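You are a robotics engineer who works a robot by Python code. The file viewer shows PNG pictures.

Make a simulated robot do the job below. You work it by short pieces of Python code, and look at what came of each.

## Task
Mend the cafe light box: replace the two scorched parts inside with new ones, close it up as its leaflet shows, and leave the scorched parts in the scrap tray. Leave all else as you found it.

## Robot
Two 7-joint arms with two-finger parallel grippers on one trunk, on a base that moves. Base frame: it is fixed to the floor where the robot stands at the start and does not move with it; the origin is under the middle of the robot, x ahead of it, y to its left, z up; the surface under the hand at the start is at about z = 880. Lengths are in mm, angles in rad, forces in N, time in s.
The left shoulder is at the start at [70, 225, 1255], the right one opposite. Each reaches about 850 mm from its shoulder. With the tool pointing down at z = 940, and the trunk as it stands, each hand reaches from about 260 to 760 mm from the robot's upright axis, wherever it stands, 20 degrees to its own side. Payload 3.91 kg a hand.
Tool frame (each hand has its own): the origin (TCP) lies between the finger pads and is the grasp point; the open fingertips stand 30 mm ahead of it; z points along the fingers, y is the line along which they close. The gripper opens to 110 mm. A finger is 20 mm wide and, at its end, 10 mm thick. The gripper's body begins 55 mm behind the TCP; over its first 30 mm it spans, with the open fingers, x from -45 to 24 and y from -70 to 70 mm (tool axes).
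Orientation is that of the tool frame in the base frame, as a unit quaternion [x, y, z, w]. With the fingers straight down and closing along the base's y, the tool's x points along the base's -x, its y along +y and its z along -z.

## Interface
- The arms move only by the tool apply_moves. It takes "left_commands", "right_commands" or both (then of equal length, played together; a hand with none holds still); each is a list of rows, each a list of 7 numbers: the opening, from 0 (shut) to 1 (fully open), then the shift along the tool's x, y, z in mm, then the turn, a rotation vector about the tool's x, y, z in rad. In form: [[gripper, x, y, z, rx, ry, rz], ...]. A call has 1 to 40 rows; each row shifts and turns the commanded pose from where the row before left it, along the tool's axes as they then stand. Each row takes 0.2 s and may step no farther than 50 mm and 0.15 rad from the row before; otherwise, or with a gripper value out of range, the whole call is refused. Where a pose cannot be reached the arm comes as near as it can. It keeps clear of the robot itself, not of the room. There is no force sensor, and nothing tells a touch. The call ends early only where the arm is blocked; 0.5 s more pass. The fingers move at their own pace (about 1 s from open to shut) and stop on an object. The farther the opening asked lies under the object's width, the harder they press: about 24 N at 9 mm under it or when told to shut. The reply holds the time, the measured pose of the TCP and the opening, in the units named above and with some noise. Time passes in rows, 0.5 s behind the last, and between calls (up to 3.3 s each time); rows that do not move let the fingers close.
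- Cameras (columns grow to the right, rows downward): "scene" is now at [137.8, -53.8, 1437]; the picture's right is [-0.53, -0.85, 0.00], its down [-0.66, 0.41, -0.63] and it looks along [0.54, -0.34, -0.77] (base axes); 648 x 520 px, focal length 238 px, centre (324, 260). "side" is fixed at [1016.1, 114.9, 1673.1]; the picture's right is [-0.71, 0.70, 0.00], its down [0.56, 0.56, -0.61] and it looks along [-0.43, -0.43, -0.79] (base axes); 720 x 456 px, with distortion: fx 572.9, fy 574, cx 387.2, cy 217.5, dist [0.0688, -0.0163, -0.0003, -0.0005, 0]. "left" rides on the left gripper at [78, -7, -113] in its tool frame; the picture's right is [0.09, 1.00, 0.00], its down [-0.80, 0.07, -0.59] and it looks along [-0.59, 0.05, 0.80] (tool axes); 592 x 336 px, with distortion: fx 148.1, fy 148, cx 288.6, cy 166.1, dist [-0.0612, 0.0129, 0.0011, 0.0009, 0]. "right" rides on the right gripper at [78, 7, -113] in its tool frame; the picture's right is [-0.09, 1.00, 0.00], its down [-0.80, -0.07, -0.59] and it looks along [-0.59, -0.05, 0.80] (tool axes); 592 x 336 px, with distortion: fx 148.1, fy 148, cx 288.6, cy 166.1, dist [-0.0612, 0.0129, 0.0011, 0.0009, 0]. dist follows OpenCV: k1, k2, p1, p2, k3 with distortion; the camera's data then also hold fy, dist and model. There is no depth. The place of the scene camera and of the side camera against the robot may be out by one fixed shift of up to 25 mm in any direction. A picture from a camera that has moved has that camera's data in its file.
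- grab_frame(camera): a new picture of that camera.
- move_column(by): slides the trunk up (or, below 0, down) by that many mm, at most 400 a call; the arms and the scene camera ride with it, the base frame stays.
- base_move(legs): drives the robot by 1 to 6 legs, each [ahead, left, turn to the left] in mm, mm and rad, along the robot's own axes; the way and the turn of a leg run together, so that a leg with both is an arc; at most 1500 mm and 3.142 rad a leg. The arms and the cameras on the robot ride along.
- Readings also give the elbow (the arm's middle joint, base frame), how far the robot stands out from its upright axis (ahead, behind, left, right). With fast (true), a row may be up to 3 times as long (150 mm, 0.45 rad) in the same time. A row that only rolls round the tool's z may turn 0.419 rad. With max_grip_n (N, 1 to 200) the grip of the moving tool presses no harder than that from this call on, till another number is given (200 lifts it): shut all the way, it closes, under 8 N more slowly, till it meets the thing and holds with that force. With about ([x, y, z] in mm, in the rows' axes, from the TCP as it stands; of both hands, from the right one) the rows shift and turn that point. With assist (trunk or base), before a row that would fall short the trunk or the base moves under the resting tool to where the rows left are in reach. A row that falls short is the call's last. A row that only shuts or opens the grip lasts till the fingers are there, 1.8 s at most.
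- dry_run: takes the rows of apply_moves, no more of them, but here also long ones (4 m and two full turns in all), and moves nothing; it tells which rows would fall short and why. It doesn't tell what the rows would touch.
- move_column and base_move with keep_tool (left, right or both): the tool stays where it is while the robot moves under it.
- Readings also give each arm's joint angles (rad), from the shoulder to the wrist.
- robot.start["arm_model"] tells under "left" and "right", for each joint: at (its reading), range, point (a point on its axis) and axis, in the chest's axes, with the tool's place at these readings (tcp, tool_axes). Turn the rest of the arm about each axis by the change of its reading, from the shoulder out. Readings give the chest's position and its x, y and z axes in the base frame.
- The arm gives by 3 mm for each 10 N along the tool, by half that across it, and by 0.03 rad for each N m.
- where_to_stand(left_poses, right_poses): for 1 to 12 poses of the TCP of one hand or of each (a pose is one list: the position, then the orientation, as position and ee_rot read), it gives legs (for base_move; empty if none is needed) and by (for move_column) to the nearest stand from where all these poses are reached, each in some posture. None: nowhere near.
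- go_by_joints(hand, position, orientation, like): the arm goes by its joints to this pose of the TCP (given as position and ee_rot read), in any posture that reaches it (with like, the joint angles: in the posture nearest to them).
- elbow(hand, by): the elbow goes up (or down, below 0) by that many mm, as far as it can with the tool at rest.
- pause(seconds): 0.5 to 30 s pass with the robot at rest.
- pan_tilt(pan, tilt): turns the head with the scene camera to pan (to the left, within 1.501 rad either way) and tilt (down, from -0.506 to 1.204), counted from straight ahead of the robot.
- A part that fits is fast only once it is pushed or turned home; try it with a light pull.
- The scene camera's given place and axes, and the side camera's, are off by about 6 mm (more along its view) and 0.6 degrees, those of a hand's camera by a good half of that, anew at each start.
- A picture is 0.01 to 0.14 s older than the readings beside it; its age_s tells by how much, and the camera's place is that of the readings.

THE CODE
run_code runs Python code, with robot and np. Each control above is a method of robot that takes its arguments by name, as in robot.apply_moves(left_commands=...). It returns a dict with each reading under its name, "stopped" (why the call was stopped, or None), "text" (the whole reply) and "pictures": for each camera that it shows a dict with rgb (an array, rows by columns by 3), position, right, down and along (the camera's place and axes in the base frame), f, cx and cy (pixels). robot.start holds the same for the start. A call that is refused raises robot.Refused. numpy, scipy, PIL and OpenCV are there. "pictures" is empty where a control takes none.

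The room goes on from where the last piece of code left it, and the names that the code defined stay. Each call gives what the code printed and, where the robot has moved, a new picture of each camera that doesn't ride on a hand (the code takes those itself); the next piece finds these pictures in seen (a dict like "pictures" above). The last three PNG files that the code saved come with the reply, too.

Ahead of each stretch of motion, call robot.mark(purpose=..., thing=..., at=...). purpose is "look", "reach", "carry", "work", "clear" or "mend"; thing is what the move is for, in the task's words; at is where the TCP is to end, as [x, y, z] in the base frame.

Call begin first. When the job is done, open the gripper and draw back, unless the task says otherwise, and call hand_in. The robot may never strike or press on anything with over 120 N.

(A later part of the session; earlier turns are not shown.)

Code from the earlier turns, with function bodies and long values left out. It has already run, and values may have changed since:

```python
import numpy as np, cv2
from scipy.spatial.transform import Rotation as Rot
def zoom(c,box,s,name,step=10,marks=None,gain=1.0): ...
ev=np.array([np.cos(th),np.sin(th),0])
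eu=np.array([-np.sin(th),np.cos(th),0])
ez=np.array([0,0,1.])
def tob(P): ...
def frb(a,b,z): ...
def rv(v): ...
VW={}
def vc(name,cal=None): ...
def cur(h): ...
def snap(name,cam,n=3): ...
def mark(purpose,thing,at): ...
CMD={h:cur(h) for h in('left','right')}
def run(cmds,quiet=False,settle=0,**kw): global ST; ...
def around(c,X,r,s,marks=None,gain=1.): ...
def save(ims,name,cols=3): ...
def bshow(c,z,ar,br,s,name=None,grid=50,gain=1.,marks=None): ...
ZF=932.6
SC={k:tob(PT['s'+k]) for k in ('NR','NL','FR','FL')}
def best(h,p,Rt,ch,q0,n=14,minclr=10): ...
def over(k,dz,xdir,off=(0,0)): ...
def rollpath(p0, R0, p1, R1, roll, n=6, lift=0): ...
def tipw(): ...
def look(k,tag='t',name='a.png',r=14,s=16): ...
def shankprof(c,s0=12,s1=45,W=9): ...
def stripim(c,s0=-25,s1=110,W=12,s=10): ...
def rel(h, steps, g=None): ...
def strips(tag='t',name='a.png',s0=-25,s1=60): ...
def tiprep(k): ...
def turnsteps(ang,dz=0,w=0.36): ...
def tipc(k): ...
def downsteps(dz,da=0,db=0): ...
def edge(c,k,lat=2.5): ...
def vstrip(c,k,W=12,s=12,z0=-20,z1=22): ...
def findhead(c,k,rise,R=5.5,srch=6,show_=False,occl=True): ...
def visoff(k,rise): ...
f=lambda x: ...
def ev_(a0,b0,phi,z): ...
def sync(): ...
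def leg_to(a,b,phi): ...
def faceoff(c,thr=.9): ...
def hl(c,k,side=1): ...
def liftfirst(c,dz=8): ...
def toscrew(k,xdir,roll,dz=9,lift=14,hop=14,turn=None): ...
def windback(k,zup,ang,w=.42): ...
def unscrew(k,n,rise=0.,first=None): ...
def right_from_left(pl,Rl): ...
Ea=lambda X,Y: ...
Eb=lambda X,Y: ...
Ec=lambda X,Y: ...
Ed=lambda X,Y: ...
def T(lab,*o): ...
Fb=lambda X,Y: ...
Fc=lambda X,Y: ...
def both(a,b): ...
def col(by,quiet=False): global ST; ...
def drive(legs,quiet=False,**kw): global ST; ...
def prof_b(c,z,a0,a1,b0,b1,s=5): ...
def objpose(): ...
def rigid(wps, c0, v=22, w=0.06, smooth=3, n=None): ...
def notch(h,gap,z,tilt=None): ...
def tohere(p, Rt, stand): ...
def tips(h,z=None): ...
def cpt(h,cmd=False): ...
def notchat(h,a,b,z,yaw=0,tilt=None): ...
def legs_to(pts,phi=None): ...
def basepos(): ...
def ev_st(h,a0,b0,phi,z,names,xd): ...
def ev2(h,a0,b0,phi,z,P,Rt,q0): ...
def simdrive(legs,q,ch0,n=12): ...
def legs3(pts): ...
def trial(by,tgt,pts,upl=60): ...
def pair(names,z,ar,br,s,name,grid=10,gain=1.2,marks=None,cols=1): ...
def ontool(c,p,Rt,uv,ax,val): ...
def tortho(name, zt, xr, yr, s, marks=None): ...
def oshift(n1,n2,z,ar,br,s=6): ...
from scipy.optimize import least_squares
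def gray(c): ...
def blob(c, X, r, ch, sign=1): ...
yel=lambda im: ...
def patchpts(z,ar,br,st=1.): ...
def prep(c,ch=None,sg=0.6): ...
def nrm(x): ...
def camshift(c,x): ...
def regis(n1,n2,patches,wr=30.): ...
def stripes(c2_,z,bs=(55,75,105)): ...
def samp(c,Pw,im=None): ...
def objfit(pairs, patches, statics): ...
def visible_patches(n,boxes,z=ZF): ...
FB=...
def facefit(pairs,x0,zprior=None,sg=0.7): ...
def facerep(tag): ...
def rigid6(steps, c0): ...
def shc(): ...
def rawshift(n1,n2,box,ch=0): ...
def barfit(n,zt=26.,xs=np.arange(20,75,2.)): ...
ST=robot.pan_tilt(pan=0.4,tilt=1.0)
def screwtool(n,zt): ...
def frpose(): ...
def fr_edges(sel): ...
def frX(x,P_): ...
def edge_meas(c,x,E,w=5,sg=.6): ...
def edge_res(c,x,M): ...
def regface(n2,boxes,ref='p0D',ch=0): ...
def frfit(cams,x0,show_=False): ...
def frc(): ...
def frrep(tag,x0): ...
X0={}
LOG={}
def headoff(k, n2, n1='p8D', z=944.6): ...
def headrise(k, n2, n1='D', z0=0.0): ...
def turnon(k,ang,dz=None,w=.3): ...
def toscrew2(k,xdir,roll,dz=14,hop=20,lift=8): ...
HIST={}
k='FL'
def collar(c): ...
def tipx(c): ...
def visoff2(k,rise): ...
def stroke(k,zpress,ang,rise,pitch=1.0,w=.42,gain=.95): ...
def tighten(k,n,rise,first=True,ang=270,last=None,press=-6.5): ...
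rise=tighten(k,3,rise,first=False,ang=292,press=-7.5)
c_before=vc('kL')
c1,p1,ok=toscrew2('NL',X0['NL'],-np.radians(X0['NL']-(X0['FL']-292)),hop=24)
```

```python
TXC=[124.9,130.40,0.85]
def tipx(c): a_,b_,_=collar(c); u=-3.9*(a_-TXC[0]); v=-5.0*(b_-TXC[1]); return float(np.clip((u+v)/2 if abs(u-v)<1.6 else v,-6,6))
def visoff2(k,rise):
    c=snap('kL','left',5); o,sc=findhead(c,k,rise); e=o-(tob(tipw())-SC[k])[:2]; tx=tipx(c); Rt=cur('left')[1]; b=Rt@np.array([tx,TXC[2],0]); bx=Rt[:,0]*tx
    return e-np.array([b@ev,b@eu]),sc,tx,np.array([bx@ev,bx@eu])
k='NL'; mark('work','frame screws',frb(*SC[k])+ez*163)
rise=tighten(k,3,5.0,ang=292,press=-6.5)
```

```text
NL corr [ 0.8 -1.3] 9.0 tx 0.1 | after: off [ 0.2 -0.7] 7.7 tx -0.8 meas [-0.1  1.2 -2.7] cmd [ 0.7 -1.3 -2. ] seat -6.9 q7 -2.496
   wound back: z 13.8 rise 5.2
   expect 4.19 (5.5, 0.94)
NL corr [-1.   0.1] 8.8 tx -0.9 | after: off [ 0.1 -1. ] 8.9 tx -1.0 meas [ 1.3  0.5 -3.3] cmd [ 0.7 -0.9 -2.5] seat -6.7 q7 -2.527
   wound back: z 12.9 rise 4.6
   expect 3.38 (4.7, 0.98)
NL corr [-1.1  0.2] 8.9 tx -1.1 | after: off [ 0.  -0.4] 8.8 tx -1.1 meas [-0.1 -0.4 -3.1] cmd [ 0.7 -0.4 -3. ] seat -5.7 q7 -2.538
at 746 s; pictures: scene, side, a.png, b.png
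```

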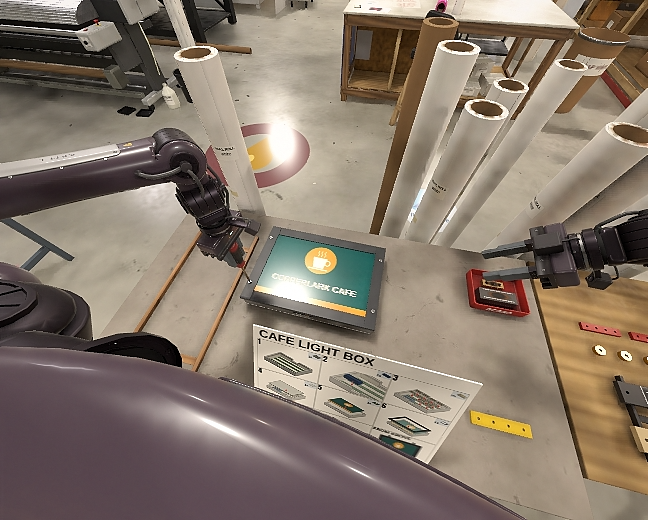

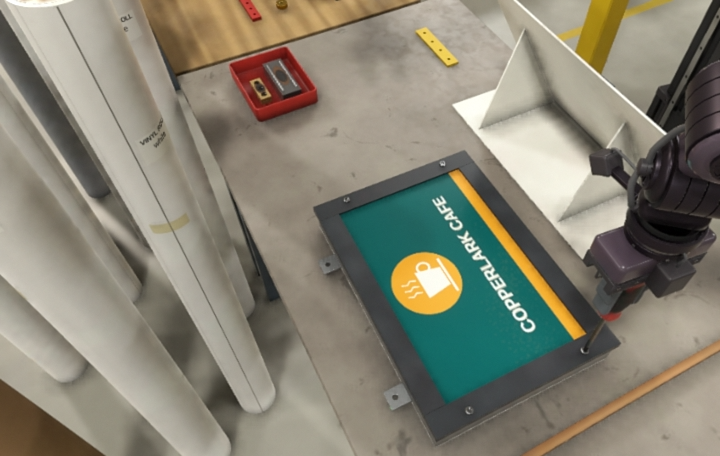

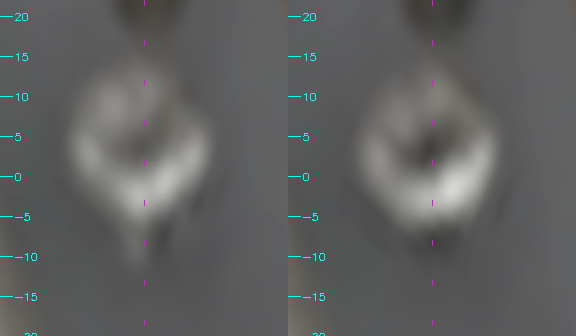

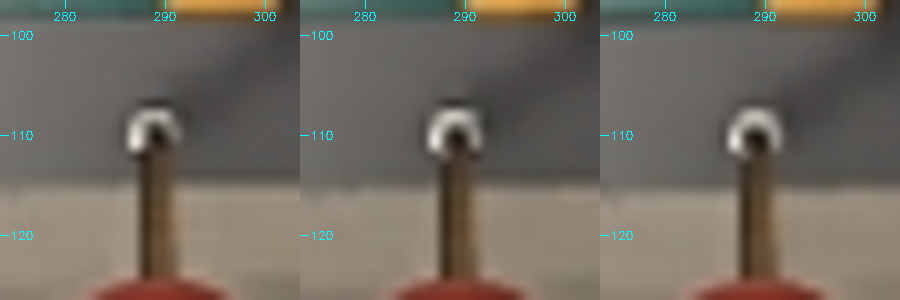

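```python
rise=tighten(k,3,rise,first=False,ang=292,press=-9.5); print(rise,ST['left_finger_gap'])
```

```text
wound back: z 11.3 rise 4.1
   expect 2.57 (4.3, 0.98)
NL corr [-2.1 -0.1] 9.0 tx -1.4 | after: off [ 0.  -1.2] 8.4 tx -1.3 meas [ 1.3  1.2 -5.4] cmd [ 0.2 -0.  -6.9] seat -7.2 q7 -2.538
   wound back: z 7.8 rise 2.8
   expect 1.76 (3.2, 0.99)
NL corr [ 0.3 -1.9] 8.9 tx -1.2 | after: off [-0.2 -0.2] 7.2 tx -2.2 meas [ 1.  -0.3 -4.9] cmd [ 1.6 -1.4 -6.5] seat -5.9 q7 -2.545
   wound back: z 6.8 rise 2.1
   expect 0.94 (2.5, 0.98)
NL corr [-4.2  0.4] 10.4 tx -2.4 | after: off [ 0.1 -0.7] 6.6 tx -1.2 meas [ 0.8 -0.2 -5.8] cmd [-0.1 -0.4 -7.2] seat -6.0 q7 -2.538
0.13333333333333397 29.3
at 772 s; pictures: scene, side, a.png, b.png
```

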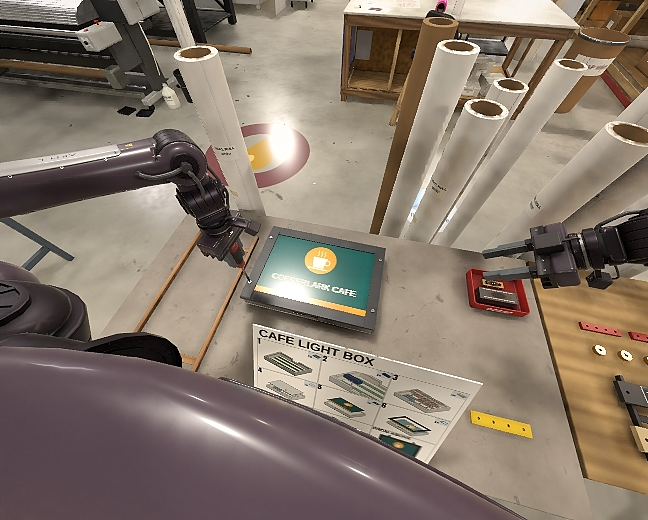

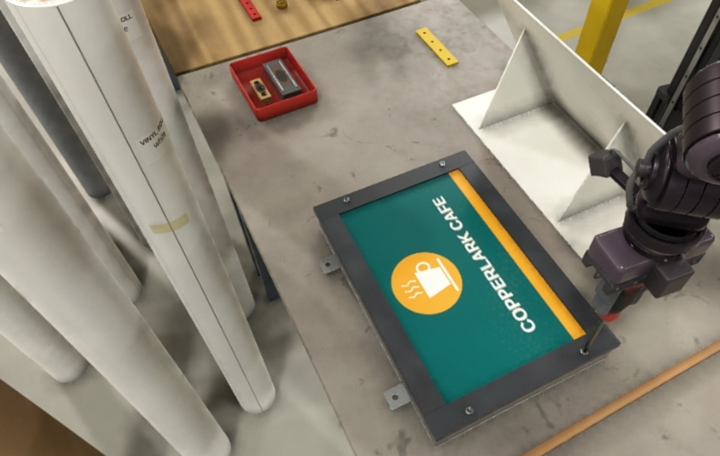

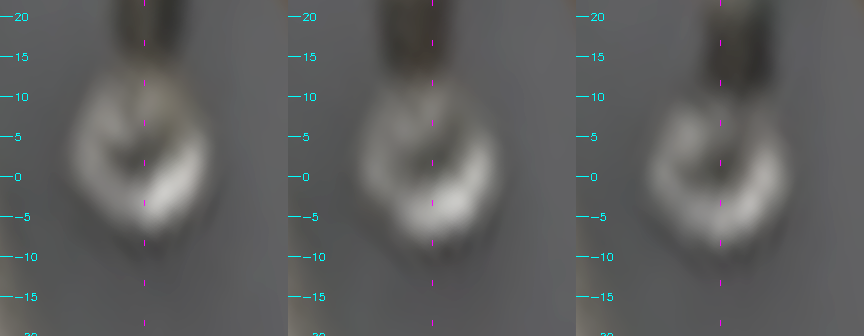

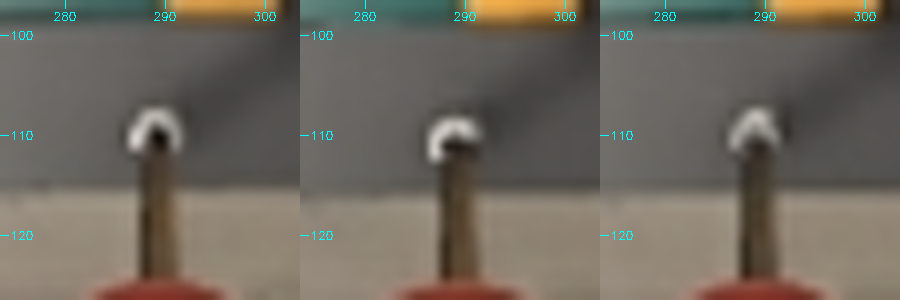

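```python
def snug(k,press,first,step,total,rise=0.3):
    g0=ST['left_finger_gap']; stroke(k,press,-np.radians(first),rise,pitch=0); done=first; ims=[zoom(vc('kL'),(265,95,315,185),4,None,20)]; print('  gap',ST['left_finger_gap'])
    tight=ST['left_finger_gap']>g0+.45
    while not tight and done+step<=total+1:
        ye,g,im=turnon(k,-np.radians(step),dz=0,w=.42); done+=step; ims.append(im); tight=g>g0+.45 or bool(ST['stopped'])
    save(ims,'a.png',len(ims)); print('turned',done,'tight',tight); return done,tight
windback(k,7.5,np.radians(292)); snap('kD','side',12); print(headrise(k,'kD'))
done,tight=snug(k,-10,67,45,292)
```

```text
wound back: z 6.2 rise 1.6
(1.7, 0.96)
NL corr [-1.8 -0.9] 10.6 tx -1.6 | after: off [-1.5  1. ] 4.2 tx -2.3 meas [-1.9  0.6 -6.1] cmd [-0.4 -0.7 -7.6] seat -6.4 q7 1.374
  gap 28.9
  turn -45 yawerr 0.002 gap 29.0 meas [-1.6  1.8 -7.4] cmd [-0.4 -0.7 -7.6] rise (1.2, 0.98) q7 0.597 None
  turn -45 yawerr -0.001 gap 29.0 meas [-1.1  0.3 -6.5] cmd [-0.4 -0.7 -7.6] rise (1.0, 0.97) q7 -0.183 None
  turn -45 yawerr -0.001 gap 29.0 meas [ 0.   1.8 -5.8] cmd [-0.4 -0.7 -7.6] rise (0.9, 0.97) q7 -0.967 None
  turn -45 yawerr 0.002 gap 29.0 meas [ 0.   0.7 -6.7] cmd [-0.4 -0.7 -7.6] rise (0.7, 0.97) q7 -1.749 None
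  turn -45 yawerr 0.002 gap 29.1 meas [-0.1 -0.6 -7. ] cmd [-0.4 -0.7 -7.6] rise (0.8, 0.98) q7 -2.541 None
turned 292 tight False
at 782 s; pictures: scene, side, a.png
```

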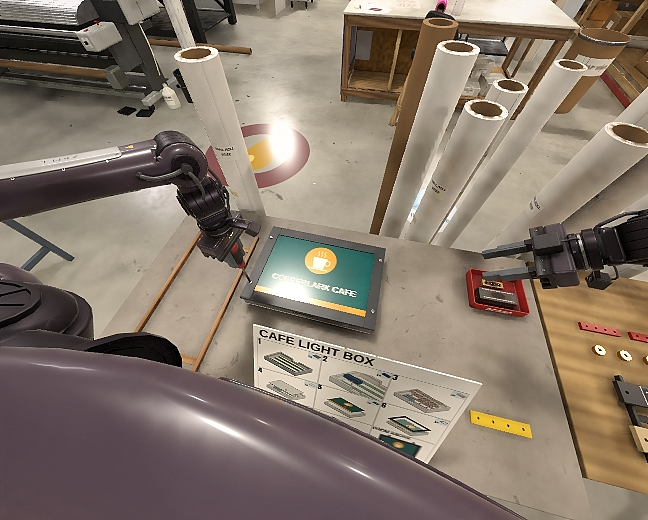

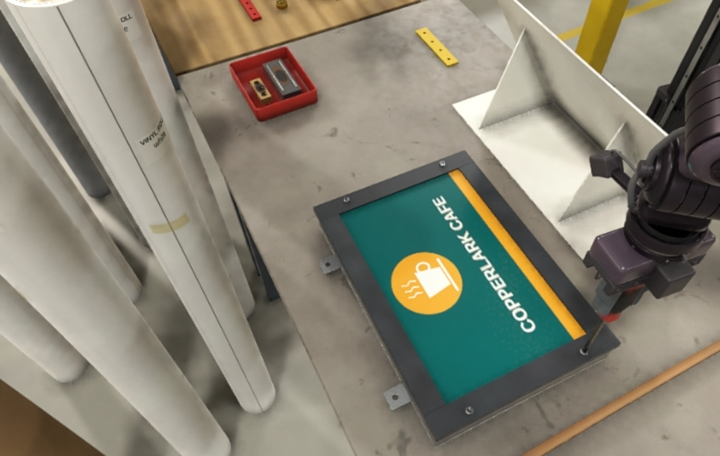

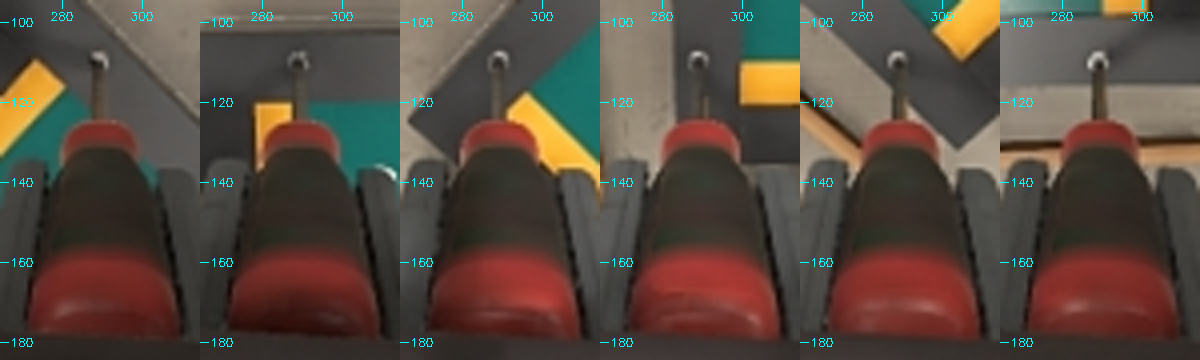

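```python
windback(k,7,np.radians(292)); snap('kD','side',12); print(headrise(k,'kD'))
done,tight=snug(k,-11,67,45,292)
```

```text
wound back: z 7.1 rise 0.9
(1.1, 0.98)
NL corr [-1.3  0.7] 9.5 tx -1.7 | after: off [-1.2  1.9] 4.3 tx -2.1 meas [-1.4  1.1 -7.2] cmd [ 0.   0.4 -9.1] seat -7.5 q7 1.37
  gap 29.1
  turn -45 yawerr 0.012 gap 29.2 meas [-2.1  1.9 -5.5] cmd [ 0.   0.4 -9.1] rise (0.8, 0.97) q7 0.59 None
  turn -45 yawerr 0.015 gap 29.2 meas [-1.1  3.1 -5.5] cmd [ 0.   0.4 -9.1] rise (0.7, 0.97) q7 -0.188 None
  turn -45 yawerr 0.024 gap 29.2 meas [ 1.9  3.3 -5.5] cmd [ 0.   0.4 -9.1] rise (0.7, 0.97) q7 -0.962 None
  turn -45 yawerr 0.031 gap 33.6 meas [ 2.6  1.5 -5.5] cmd [ 0.   0.4 -9.1] rise (0.0, 0.98) q7 -1.74 None
turned 247 tight True
at 792 s; pictures: scene, side, a.png
```

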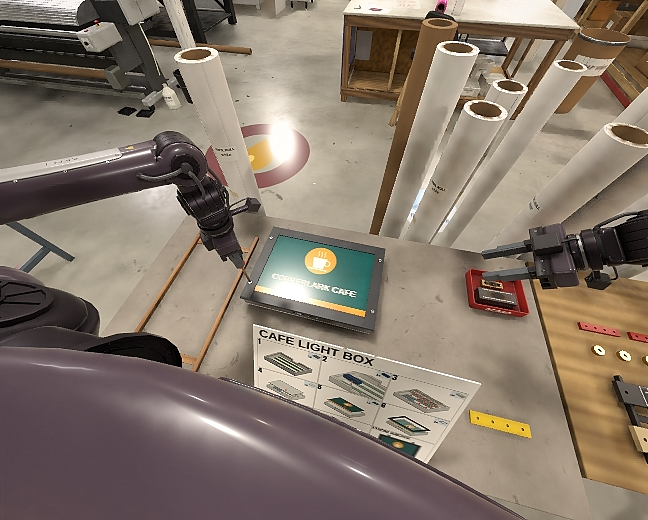

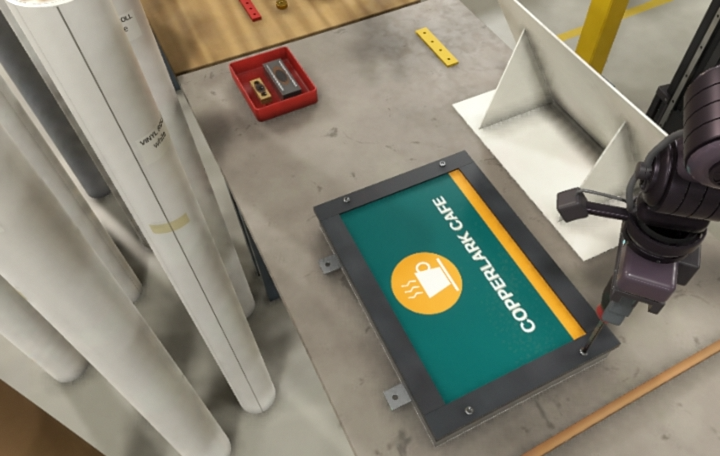

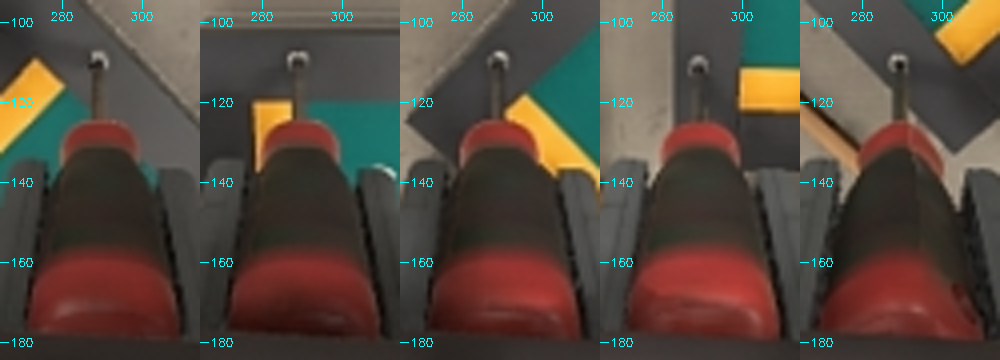

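```python
ye,g,im=turnon(k,np.radians(24),dz=1.5,w=.42); ims=[im]
if g>30.2:
    ye,g,im=turnon(k,np.radians(9),dz=0,w=.42); ims.append(im)
save(ims,'a.png',len(ims)); print(collar(vc('kL')))
```

```text
turn 24 yawerr -0.024 gap 33.1 meas [ 2.1  1.6 -5.5] cmd [ 0.   0.4 -7.6] rise (-0.1, 0.97) q7 -1.37 None
  turn 9 yawerr -0.025 gap 33.1 meas [ 1.8  1.7 -5.5] cmd [ 0.   0.4 -7.6] rise (0.2, 0.97) q7 -1.215 None
[125.88 131.44 288.99]
at 793 s; pictures: scene, side, a.png
```

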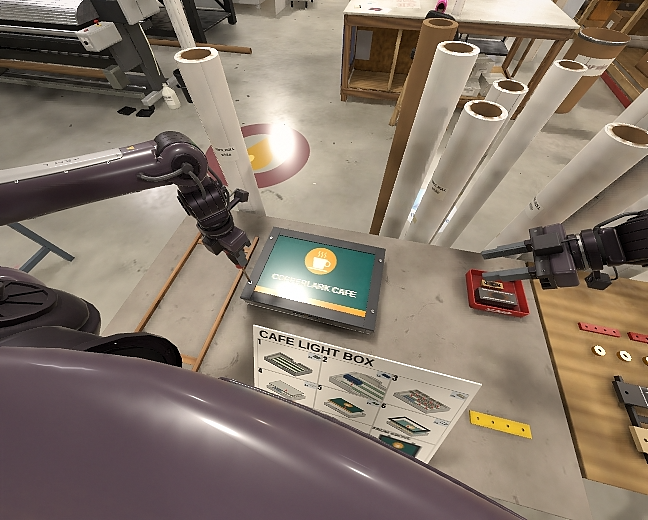

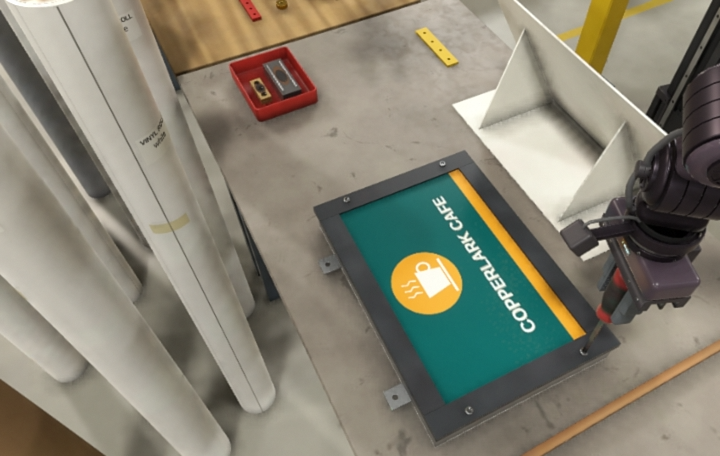

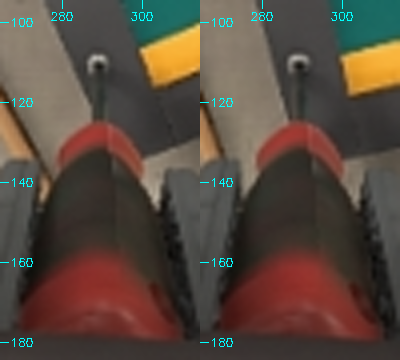

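```python
mark('mend','frame screws',frb(*SC[k])+ez*160)
ye,g,im=turnon(k,-np.radians(24),dz=-2,w=.42); ims=[im]
ye,g,im=turnon(k,-np.radians(14),dz=0,w=.42); ims.append(im)
save(ims,'a.png',len(ims)); print(collar(vc('kL')))
```

```text
turn -24 yawerr 0.019 gap 33.3 meas [ 0.8  0.9 -5.8] cmd [ 0.   0.4 -9.6] rise (0.1, 0.97) q7 -1.592 None
  turn -14 yawerr 0.016 gap 33.4 meas [ 0.7  1.5 -5.8] cmd [ 0.   0.4 -9.6] rise (0.0, 0.98) q7 -1.84 None
[125.75 130.89 288.83]
at 794 s; pictures: scene, side, a.png
```

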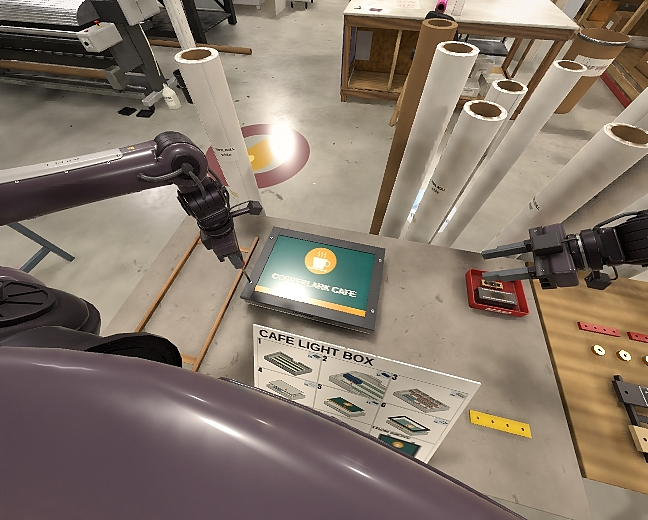

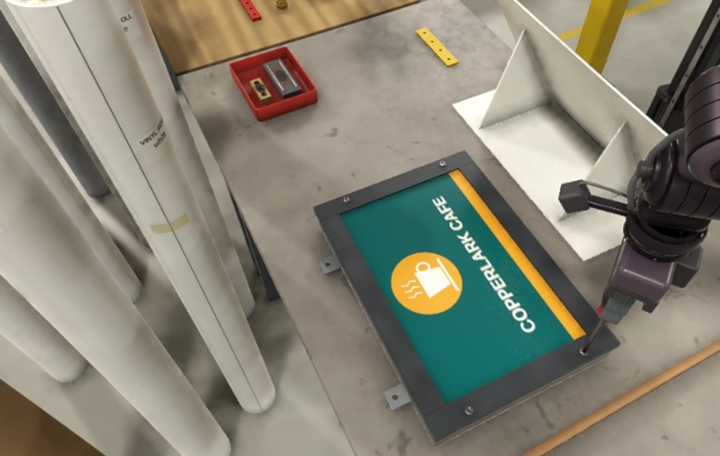

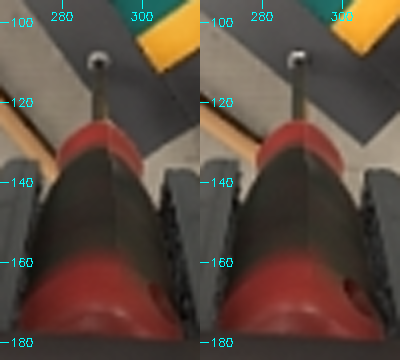

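```python
def seatedtip(k,rise=0.):
    c=snap('kL','left',6); o,sc=findhead(c,k,rise); e=o-(tob(tipw())-SC[k])[:2]; Rt=cur('left')[1]; return Rt.T@(e[0]*ev+e[1]*eu),sc,collar(c)
print(seatedtip(k))
xd_now=np.degrees(np.arctan2(cur('left')[1][:,0]@eu,cur('left')[1][:,0]@ev)); print(xd_now)
windback(k,8,np.radians(252)); snap('s2D','side',16); print(headrise(k,'s2D'))
cs_=strips('s3',None); save([stripim(c,-25,60,14,12) for c in cs_],'a.png',3)
print(visoff2(k,0.),collar(vc('kL')),(tob(tipw())-SC[k]).round(1))
zoom(vc('kL'),(265,95,315,185),7,'b.png',20)
```

```text
(array([-0.352,  0.325, -0.001]), np.float64(6.490655991368049), array([125.76, 130.89, 288.82]))
-54.17323500765365
   wound back: z 5.6 rise 0.1
(0.2, 0.98)
strip right = [ 0.36 -0.93 -0.  ]
strip right = [-0.43  0.91  0.  ]
strip right = [ 0.75 -0.66 -0.  ]
strip right = [ 0.36 -0.93 -0.  ]
strip right = [-0.43  0.91  0.  ]
strip right = [ 0.75 -0.66 -0.  ]
(array([-3.245, -1.472]), np.float64(10.5251424980653), -3.7879999999999416, array([3.626, 1.096])) [125.74 131.26 289.  ] [1.1 1.8 5.6]
at 798 s; pictures: scene, side, a.png, b.png
```

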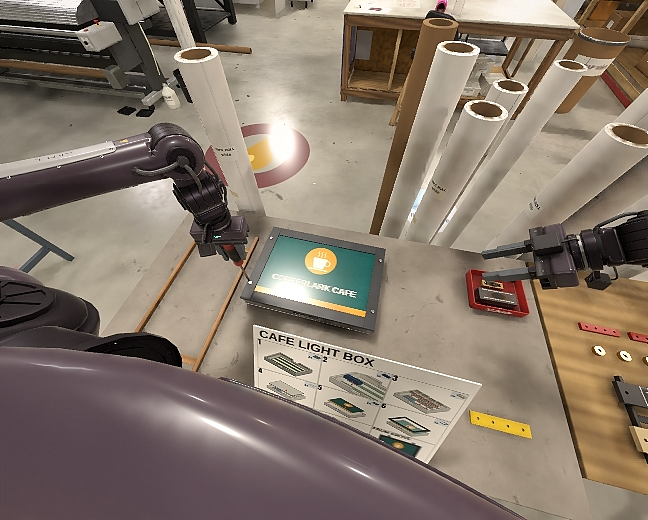

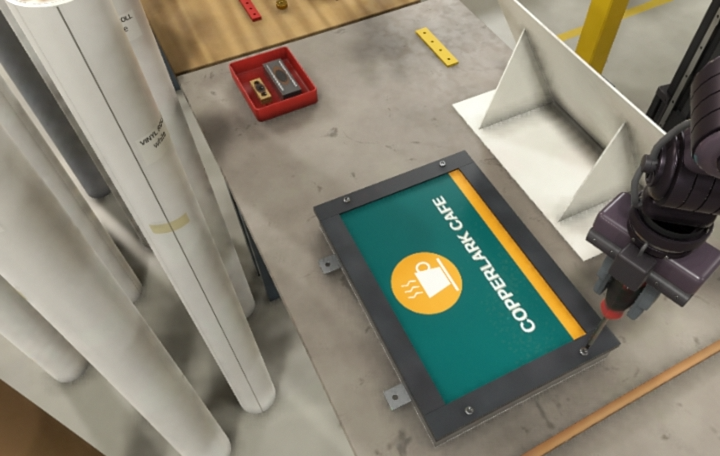

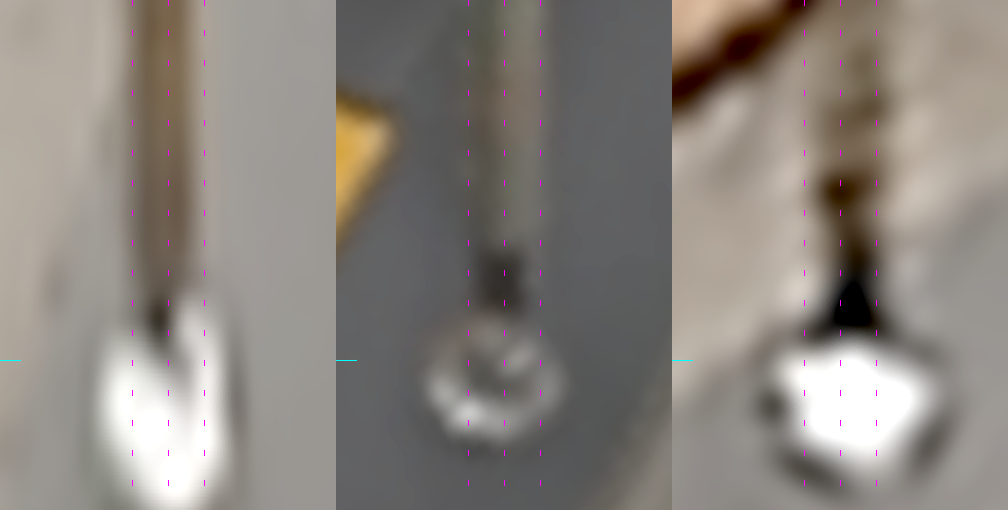

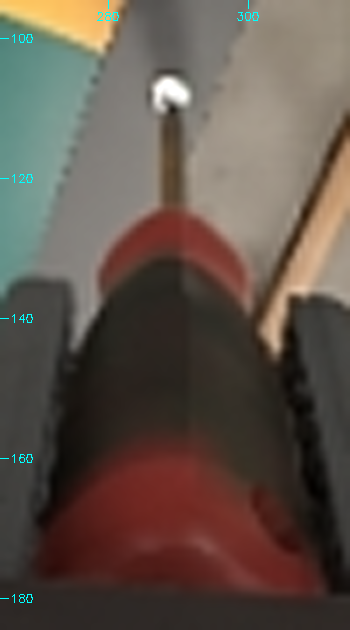

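```python
TXC=[125.65,131.18,0.5]
def yawerr(): return Rot.from_matrix(cur('left')[1]@CMD['left'][1].T).as_rotvec()[2]
stroke(k,-11,-np.radians(90),0.,pitch=0); print('gap',ST['left_finger_gap'],'yawerr %.3f'%yawerr()); ims=[zoom(vc('kL'),(265,95,315,185),4,None,20)]; done=90
while ST['left_finger_gap']>29.8 and done<250:
    ye,g,im=turnon(k,-np.radians(35),dz=0,w=.42); ims.append(im); done+=35
save(ims,'a.png',len(ims)); print(done)
```

```text
NL corr [-0.  -0.1] 10.5 tx -0.3 | after: off [-0.3  0.3] 6.6 tx 0.7 meas [-2.2 -1.5 -5.5] cmd [ 0.3  0.4 -9.9] seat -5.5 q7 0.997
gap 33.4 yawerr 0.035
  turn -35 yawerr 0.034 gap 33.0 meas [ 0.4  0.9 -6.6] cmd [ 0.3  0.4 -9.9] rise (-0.3, 0.98) q7 0.387 None
  turn -35 yawerr 0.041 gap 33.7 meas [ 1.   2.3 -6.5] cmd [ 0.3  0.4 -9.9] rise (-0.3, 0.98) q7 -0.209 None
  turn -35 yawerr 0.025 gap 29.1 meas [ 2.5  2.1 -7.4] cmd [ 0.3  0.4 -9.9] rise (-0.2, 0.99) q7 -0.836 None
195
at 803 s; pictures: scene, side, a.png
```

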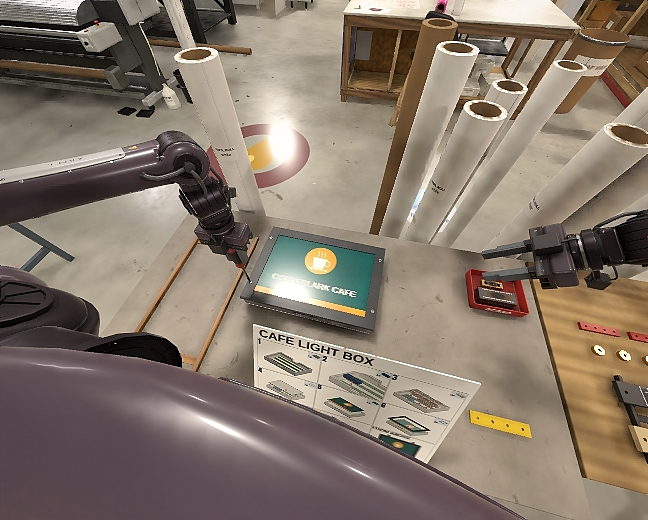

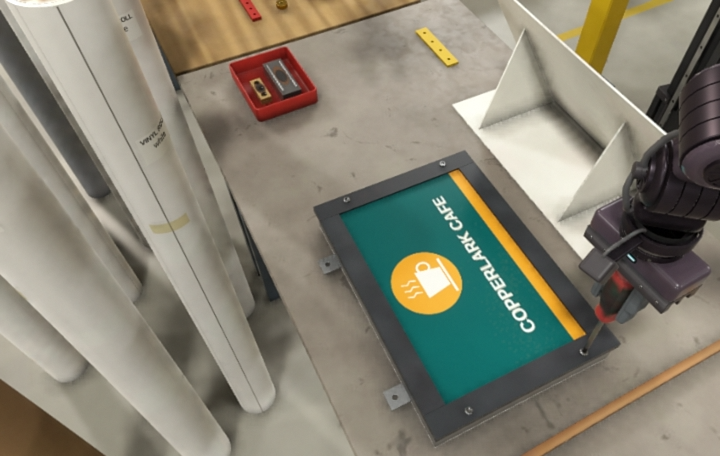

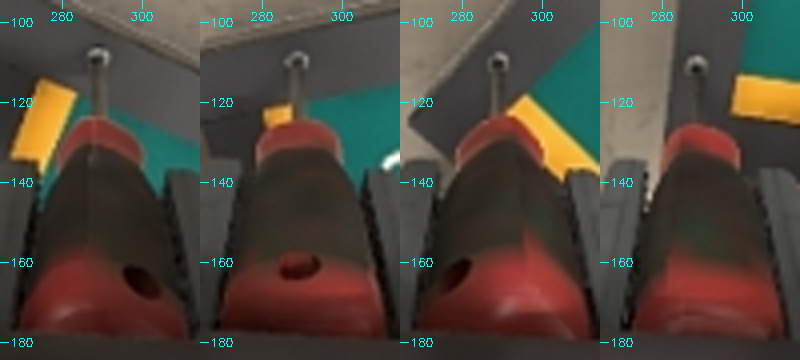

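```python
print(seatedtip(k))
xd_now=np.degrees(np.arctan2(cur('left')[1][:,0]@eu,cur('left')[1][:,0]@ev)); print(xd_now)
c1,p1,ok=toscrew2('FR',X0['FR'],-np.radians(X0['FR']-xd_now),hop=26,dz=7)
if ok:
    mark('carry','screwdriver',p1); r=run(c1,fast=True,settle=1)
    k='FR'; snap('s4D','side',16)
    for k_ in ('NR','FR','FL','NL'): print(k_,[headrise(k_,'s4D',n) for n in ('D','D6')])
    cs_=strips('s5',None); save([stripim(c,-25,60,14,12) for c in cs_],'a.png',3)
    TXC=[124.9,130.85,0.35]
    print(visoff2(k,0.2),collar(vc('kL')),(tob(tipw())-SC[k]).round(1))
    save([zoom(c,(265,95,315,185),6,None,20) for c in (vc('r3L'),vc('kL'))],'b.png',2)
```

```text
(array([-2.136,  0.148, -0.007]), np.float64(6.38181561262465), array([125.76, 131.9 , 289.49]))
3.3587861867580386
sim clearance {'left': 165, 'right': 191, 'both': 178, 'err': 0} [ 1.45 -0.07 -1.61  0.57 -1.45 -0.04  2.26] [ 1.41  0.99 -1.52  1.48 -1.14  0.64  0.5 ]
16 rows: every row is in reach
19 rows: every row is in reach
left box [  86.6 -190.2 1109.8] z [-0.002  0.002 -1.   ] xdir 173.6 gap 29.0 q [ 1.57 -0.03 -1.91  0.77 -1.32  0.24  2.45] clr 235
right box [ -28.7 -400.4 1188.3] z [ 0.051  0.706 -0.706] xdir -94.7 gap 46.5 q [ 1.42  1.01 -1.51  1.52 -1.13  0.63  0.53] clr 189
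base [-508.2 -123.4] phi -9.0 chest z 1443.8 t 807.4 stopped None
meas-cmd {'left': ([-1.1, -0.8, -1.3], [2.0, 2.0, -1.0]), 'right': ([2.7, 0.4, -0.1], [1.0, -2.0, -3.0])}
NR [(-1.2, 0.92), (-1.1, 0.94)]
FR [(0.2, 0.94), (-0.2, 0.97)]
FL [(-2.0, 0.66), (-2.0, 0.67)]
NL [(-2.0, 0.86), (-2.0, 0.86)]
strip right = [-0.04 -1.   -0.  ]
strip right = [-0.94  0.34  0.  ]
strip right = [-0.17 -0.99 -0.  ]
strip right = [-0.04 -1.   -0.  ]
strip right = [-0.94  0.34  0.  ]
strip right = [-0.17 -0.99 -0.  ]
(array([-2.911,  0.923]), np.float64(10.032948041331368), -4.762500000000017, array([ 4.733, -0.531])) [126.15 131.78 289.34] [-1.5 -0.5  5.7]
at 807 s; pictures: scene, side, a.png, b.png
```

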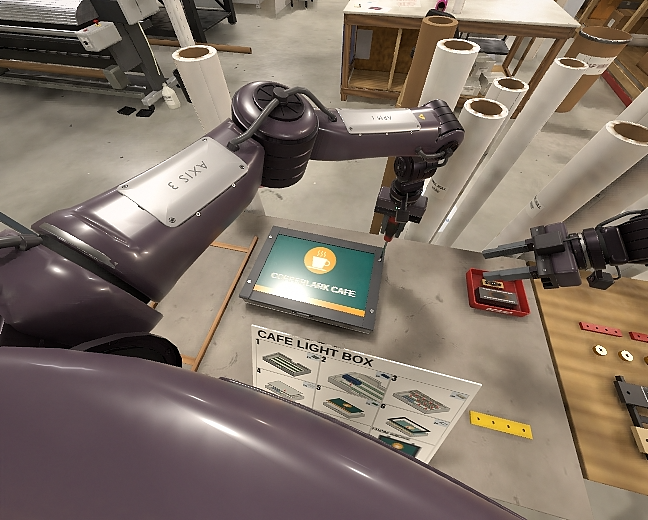

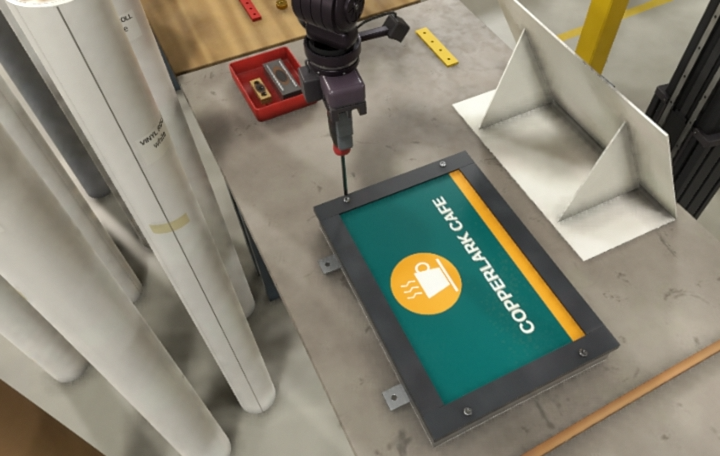

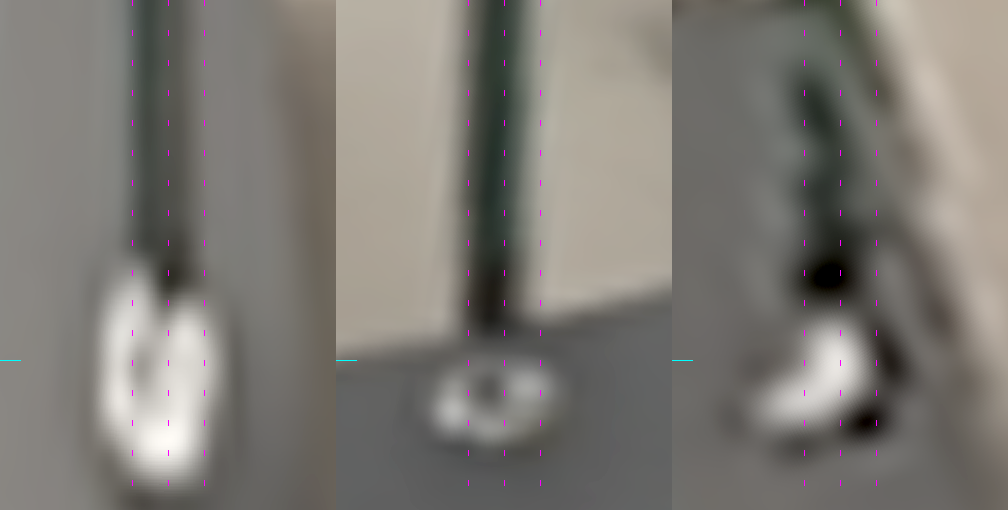

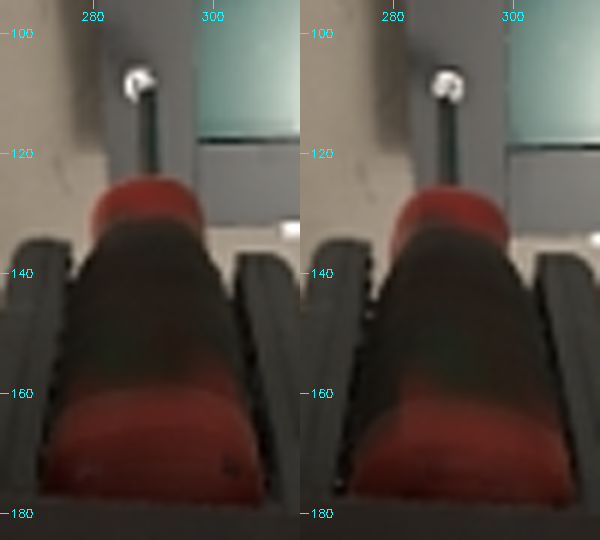

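```python
FB['D']=[((-112,-88),(60,165)),((-112,-88),(-165,-80)),((-75,-35),(70,160)),((-75,-35),(-160,-70)),((-10,40),(10,55)),((50,100),(-50,50))]
def boxoff(n,ref='q0D'):
    c1_,c2_=vc(ref),vc(n); Ps=visible_patches(ref,[((-66,-36),(20,140)),((-66,-36),(-135,-20)),((0,100),(-55,55))]); x0=np.zeros(3); C_=frb(-1.5,1,ZF)
    for sg in (1.5,.6):
        i1,i2=prep(c1_,0,sg),prep(c2_,0,sg); rs=[nrm(samp(c1_,P_,i1)) for P_ in Ps]
        f=lambda x:np.concatenate([nrm(samp(c2_,(P_-C_)@rv(ez*x[2]/180).T+C_+x[0]*ev+x[1]*eu,i2))-r for P_,r in zip(Ps,rs)])
        x0=least_squares(f,x0,jac='3-point',loss='soft_l1').x
    return x0.round(2)
for n in ('r2D','s0D','s2D','s4D'): print(n,boxoff(n))
SC0={k_:v.copy() for k_,v in SC.items()}
def updSC(n):
    x=boxoff(n)
    for k_,v in SC0.items(): d=v[:2]-[-1.5,1]; SC[k_]=v+[x[0]-x[2]/180*d[1],x[1]+x[2]/180*d[0],0]
    return x
updSC('s4D'); print({k_:(SC[k_]-SC0[k_]).round(1) for k_ in SC})
save([bshow(vc(n),936.6,(-160,175),(-220,220),2,None,20,gain=1.4,marks=[SC[k_] for k_ in SC]) for n in ('s0D','s4D')],'a.png',1)
```

```text
r2D [-0.01 -0.01  0.  ]
s0D [-0.43 -0.47  0.22]
s2D [-0.3  -0.64  0.05]
s4D [ 0.85 -0.02 -1.19]
{'NR': array([-0.4,  0.6,  0. ]), 'NL': array([2.1, 0.6, 0. ]), 'FR': array([-0.4, -0.6,  0. ]), 'FL': array([ 2.1, -0.6,  0. ])}
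at 807 s; pictures: a.png
```

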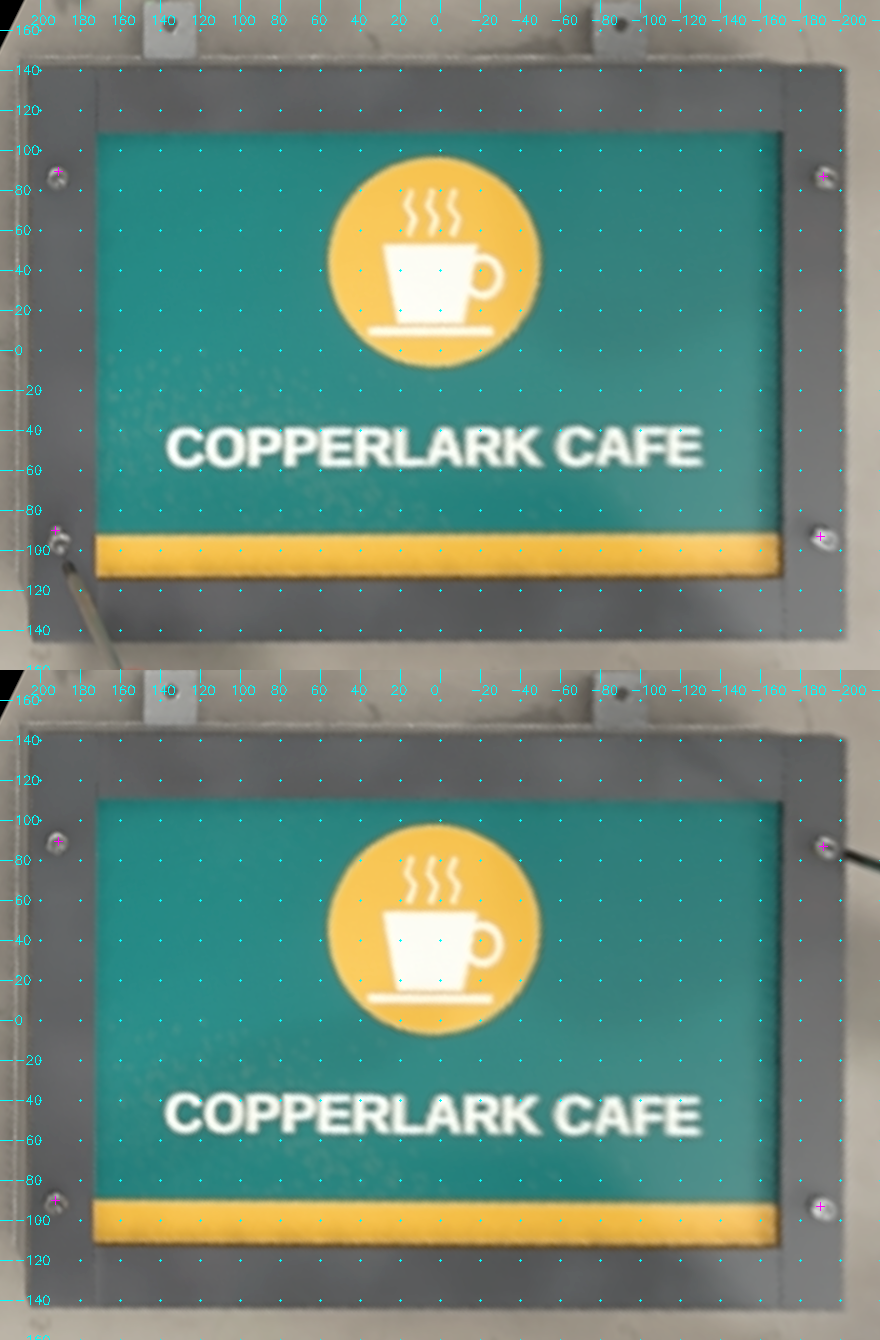

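```python
TXC=[125.59,131.34,0.35]
def snug2(k,press,first,total,thr=.024):
    g0=ST['left_finger_gap']; stroke(k,press,-np.radians(first),0.1,pitch=0); done=first; ims=[zoom(vc('kL'),(265,95,315,185),3,None,20)]; ye=yawerr(); g=ST['left_finger_gap']; print('  gap',g,'yawerr %.3f'%ye)
    while ye<thr and g<g0+.6:
        step=45 if ye<.009 else (30 if ye<.016 else 18)
        if done+step>total: break
        ye,g,im=turnon(k,-np.radians(step),dz=0,w=.42); done+=step; ims.append(im)
        if ST['stopped']: break
    save(ims,'a.png',len(ims)); t=bool(ye>=thr or g>=g0+.6); print('turned',done,'tight',t); return done,t
mark('work','frame screws',frb(*SC[k])+ez*160)
done,tight=snug2(k,-10,60,295)
```

```text
FR corr [-0.4  0.6] 10.0 tx -2.3 | after: off [-0.3  1.4] 7.4 tx -1.8 meas [-0.1  0.5 -5.7] cmd [ 2.2  1.  -8.7] seat -5.8 q7 1.55
  gap 29.0 yawerr -0.001
  turn -45 yawerr -0.002 gap 28.9 meas [-0.7  0.8 -7.5] cmd [ 2.2  1.  -8.7] rise (-0.8, 0.92) q7 0.785 None
  turn -45 yawerr -0.004 gap 28.9 meas [-0.3  1.1 -6.8] cmd [ 2.2  1.  -8.7] rise (-1.0, 0.93) q7 0.021 None
  turn -45 yawerr 0.008 gap 28.9 meas [ 1.4  2.3 -7.4] cmd [ 2.2  1.  -8.7] rise (-1.1, 0.9) q7 -0.768 None
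  turn -45 yawerr 0.009 gap 28.9 meas [ 1.7  1.  -7.4] cmd [ 2.2  1.  -8.7] rise (-1.1, 0.92) q7 -1.511 None
  turn -45 yawerr 0.012 gap 28.9 meas [ 1.  -1.4 -6.2] cmd [ 2.2  1.  -8.7] rise (-1.1, 0.91) q7 -2.311 None
Traceback (most recent call last):
  File "code186", line 11, in <module>
    done,tight=snug2(k,-10,60,295)
               ~~~~~^^^^^^^^^^^^^^
  File "code186", line 9, in snug2
    save(ims,'a.png',len(ims)); t=bool(ye>=thr or g>=g0+.6); print('turned',done,'tight',t); return done,t
    ~~~~^^^^^^^^^^^^^^^^^^^^^^
  File "code22", line 16, in save
    Image.fromarray(np.vstack([np.hstack(ims[i:i+cols]) for i in range(0,len(ims),cols)])).save(name)
                               ~~~~~~~~~^^^^^^^^^^^^^^^
ValueError: all the input array dimensions except for the concatenation axis must match exactly, but along dimension 0, the array at index 0 has size 270 and the array at index 1 has size 360
at 813 s; pictures: scene, side
```

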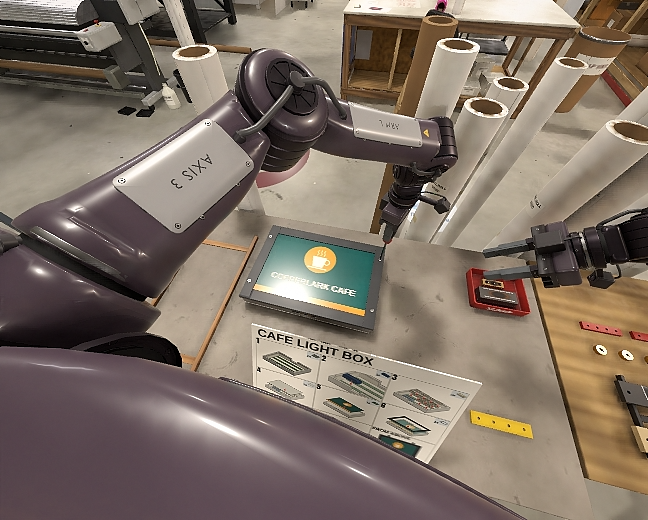

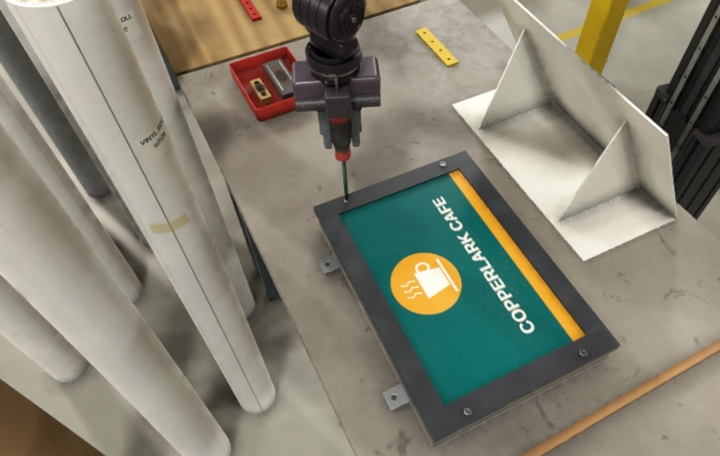

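```python
def snug2(k,press,first,total,thr=.025):
    g0=ST['left_finger_gap']; stroke(k,press,-np.radians(first),0.1,pitch=0); done=first; ims=[zoom(vc('kL'),(265,95,315,185),4,None,20)]; ye=yawerr(); g=ST['left_finger_gap']; print('  gap',g,'yawerr %.3f'%ye)
    while ye<thr and g<g0+.6:
        step=45 if ye<.009 else (30 if ye<.016 else 18)
        if done+step>total: break
        ye,g,im=turnon(k,-np.radians(step),dz=0,w=.42); done+=step; ims.append(im)
        if ST['stopped']: break
    save(ims,'a.png',len(ims)); t=bool(ye>=thr or g>=g0+.6); print('turned',done,'tight',t); return done,t
windback(k,5.5,np.radians(180))
done,tight=snug2(k,-11,35,190)
```

```text
wound back: z 4.2 rise -1.3
FR corr [-2.1  1.7] 6.4 tx -2.0 | after: off [1.3 0.3] 5.7 tx -1.3 meas [-0.5  3.3 -6.9] cmd [-0.2  1.3 -9.6] seat -7.0 q7 0.154
  gap 28.9 yawerr 0.023
  turn -18 yawerr 0.024 gap 29.2 meas [ 0.7  1.8 -6.4] cmd [-0.2  1.3 -9.6] rise (-1.0, 0.92) q7 -0.106 None
  turn -18 yawerr 0.020 gap 29.7 meas [-0.4  2.3 -5.3] cmd [-0.2  1.3 -9.6] rise (-1.1, 0.91) q7 -0.361 None
turned 71 tight True
at 820 s; pictures: scene, side, a.png
```

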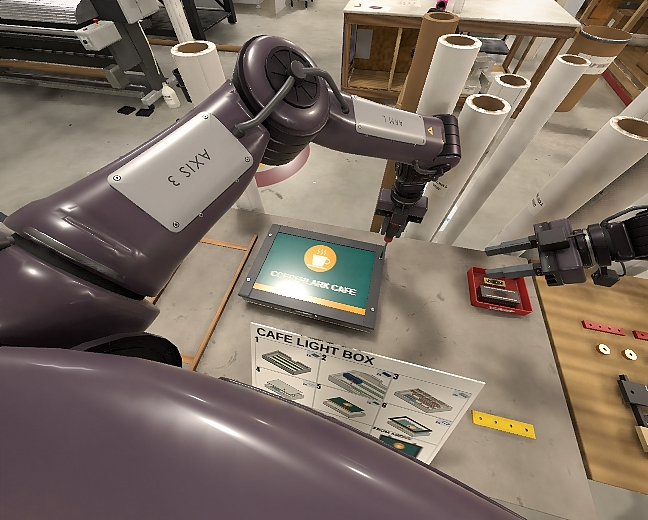

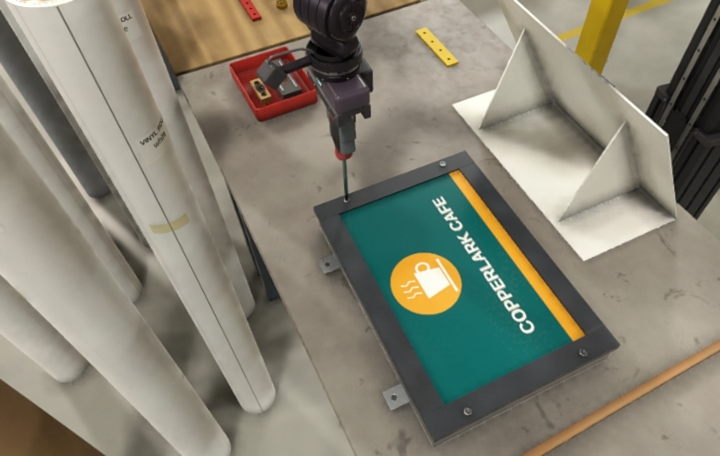

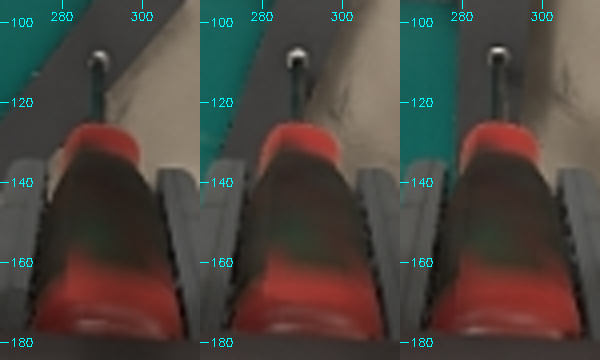

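```python
ims=[]
for i in range(3):
    ye,g,im=turnon(k,-np.radians(13),dz=0,w=.42); ims.append(im)
    if ye>=.028 or g>30.2: break
ims.append(zoom(vc('r3L'),(265,95,315,185),4,None,20)); save(ims,'a.png',len(ims)); print(boxoff('kD'))
```

```text
turn -13 yawerr 0.015 gap 29.4 meas [-1.2  1.2 -8.1] cmd [-0.2  1.3 -9.6] rise (-1.1, 0.92) q7 -0.606 None
  turn -13 yawerr 0.025 gap 29.3 meas [ 1.2  1.7 -7. ] cmd [-0.2  1.3 -9.6] rise (-1.1, 0.93) q7 -0.855 None
  turn -13 yawerr 0.037 gap 29.8 meas [ 0.7  2.7 -7. ] cmd [-0.2  1.3 -9.6] rise (-1.2, 0.92) q7 -1.028 None
[ 0.86 -0.02 -1.19]
at 822 s; pictures: scene, side, a.png
```

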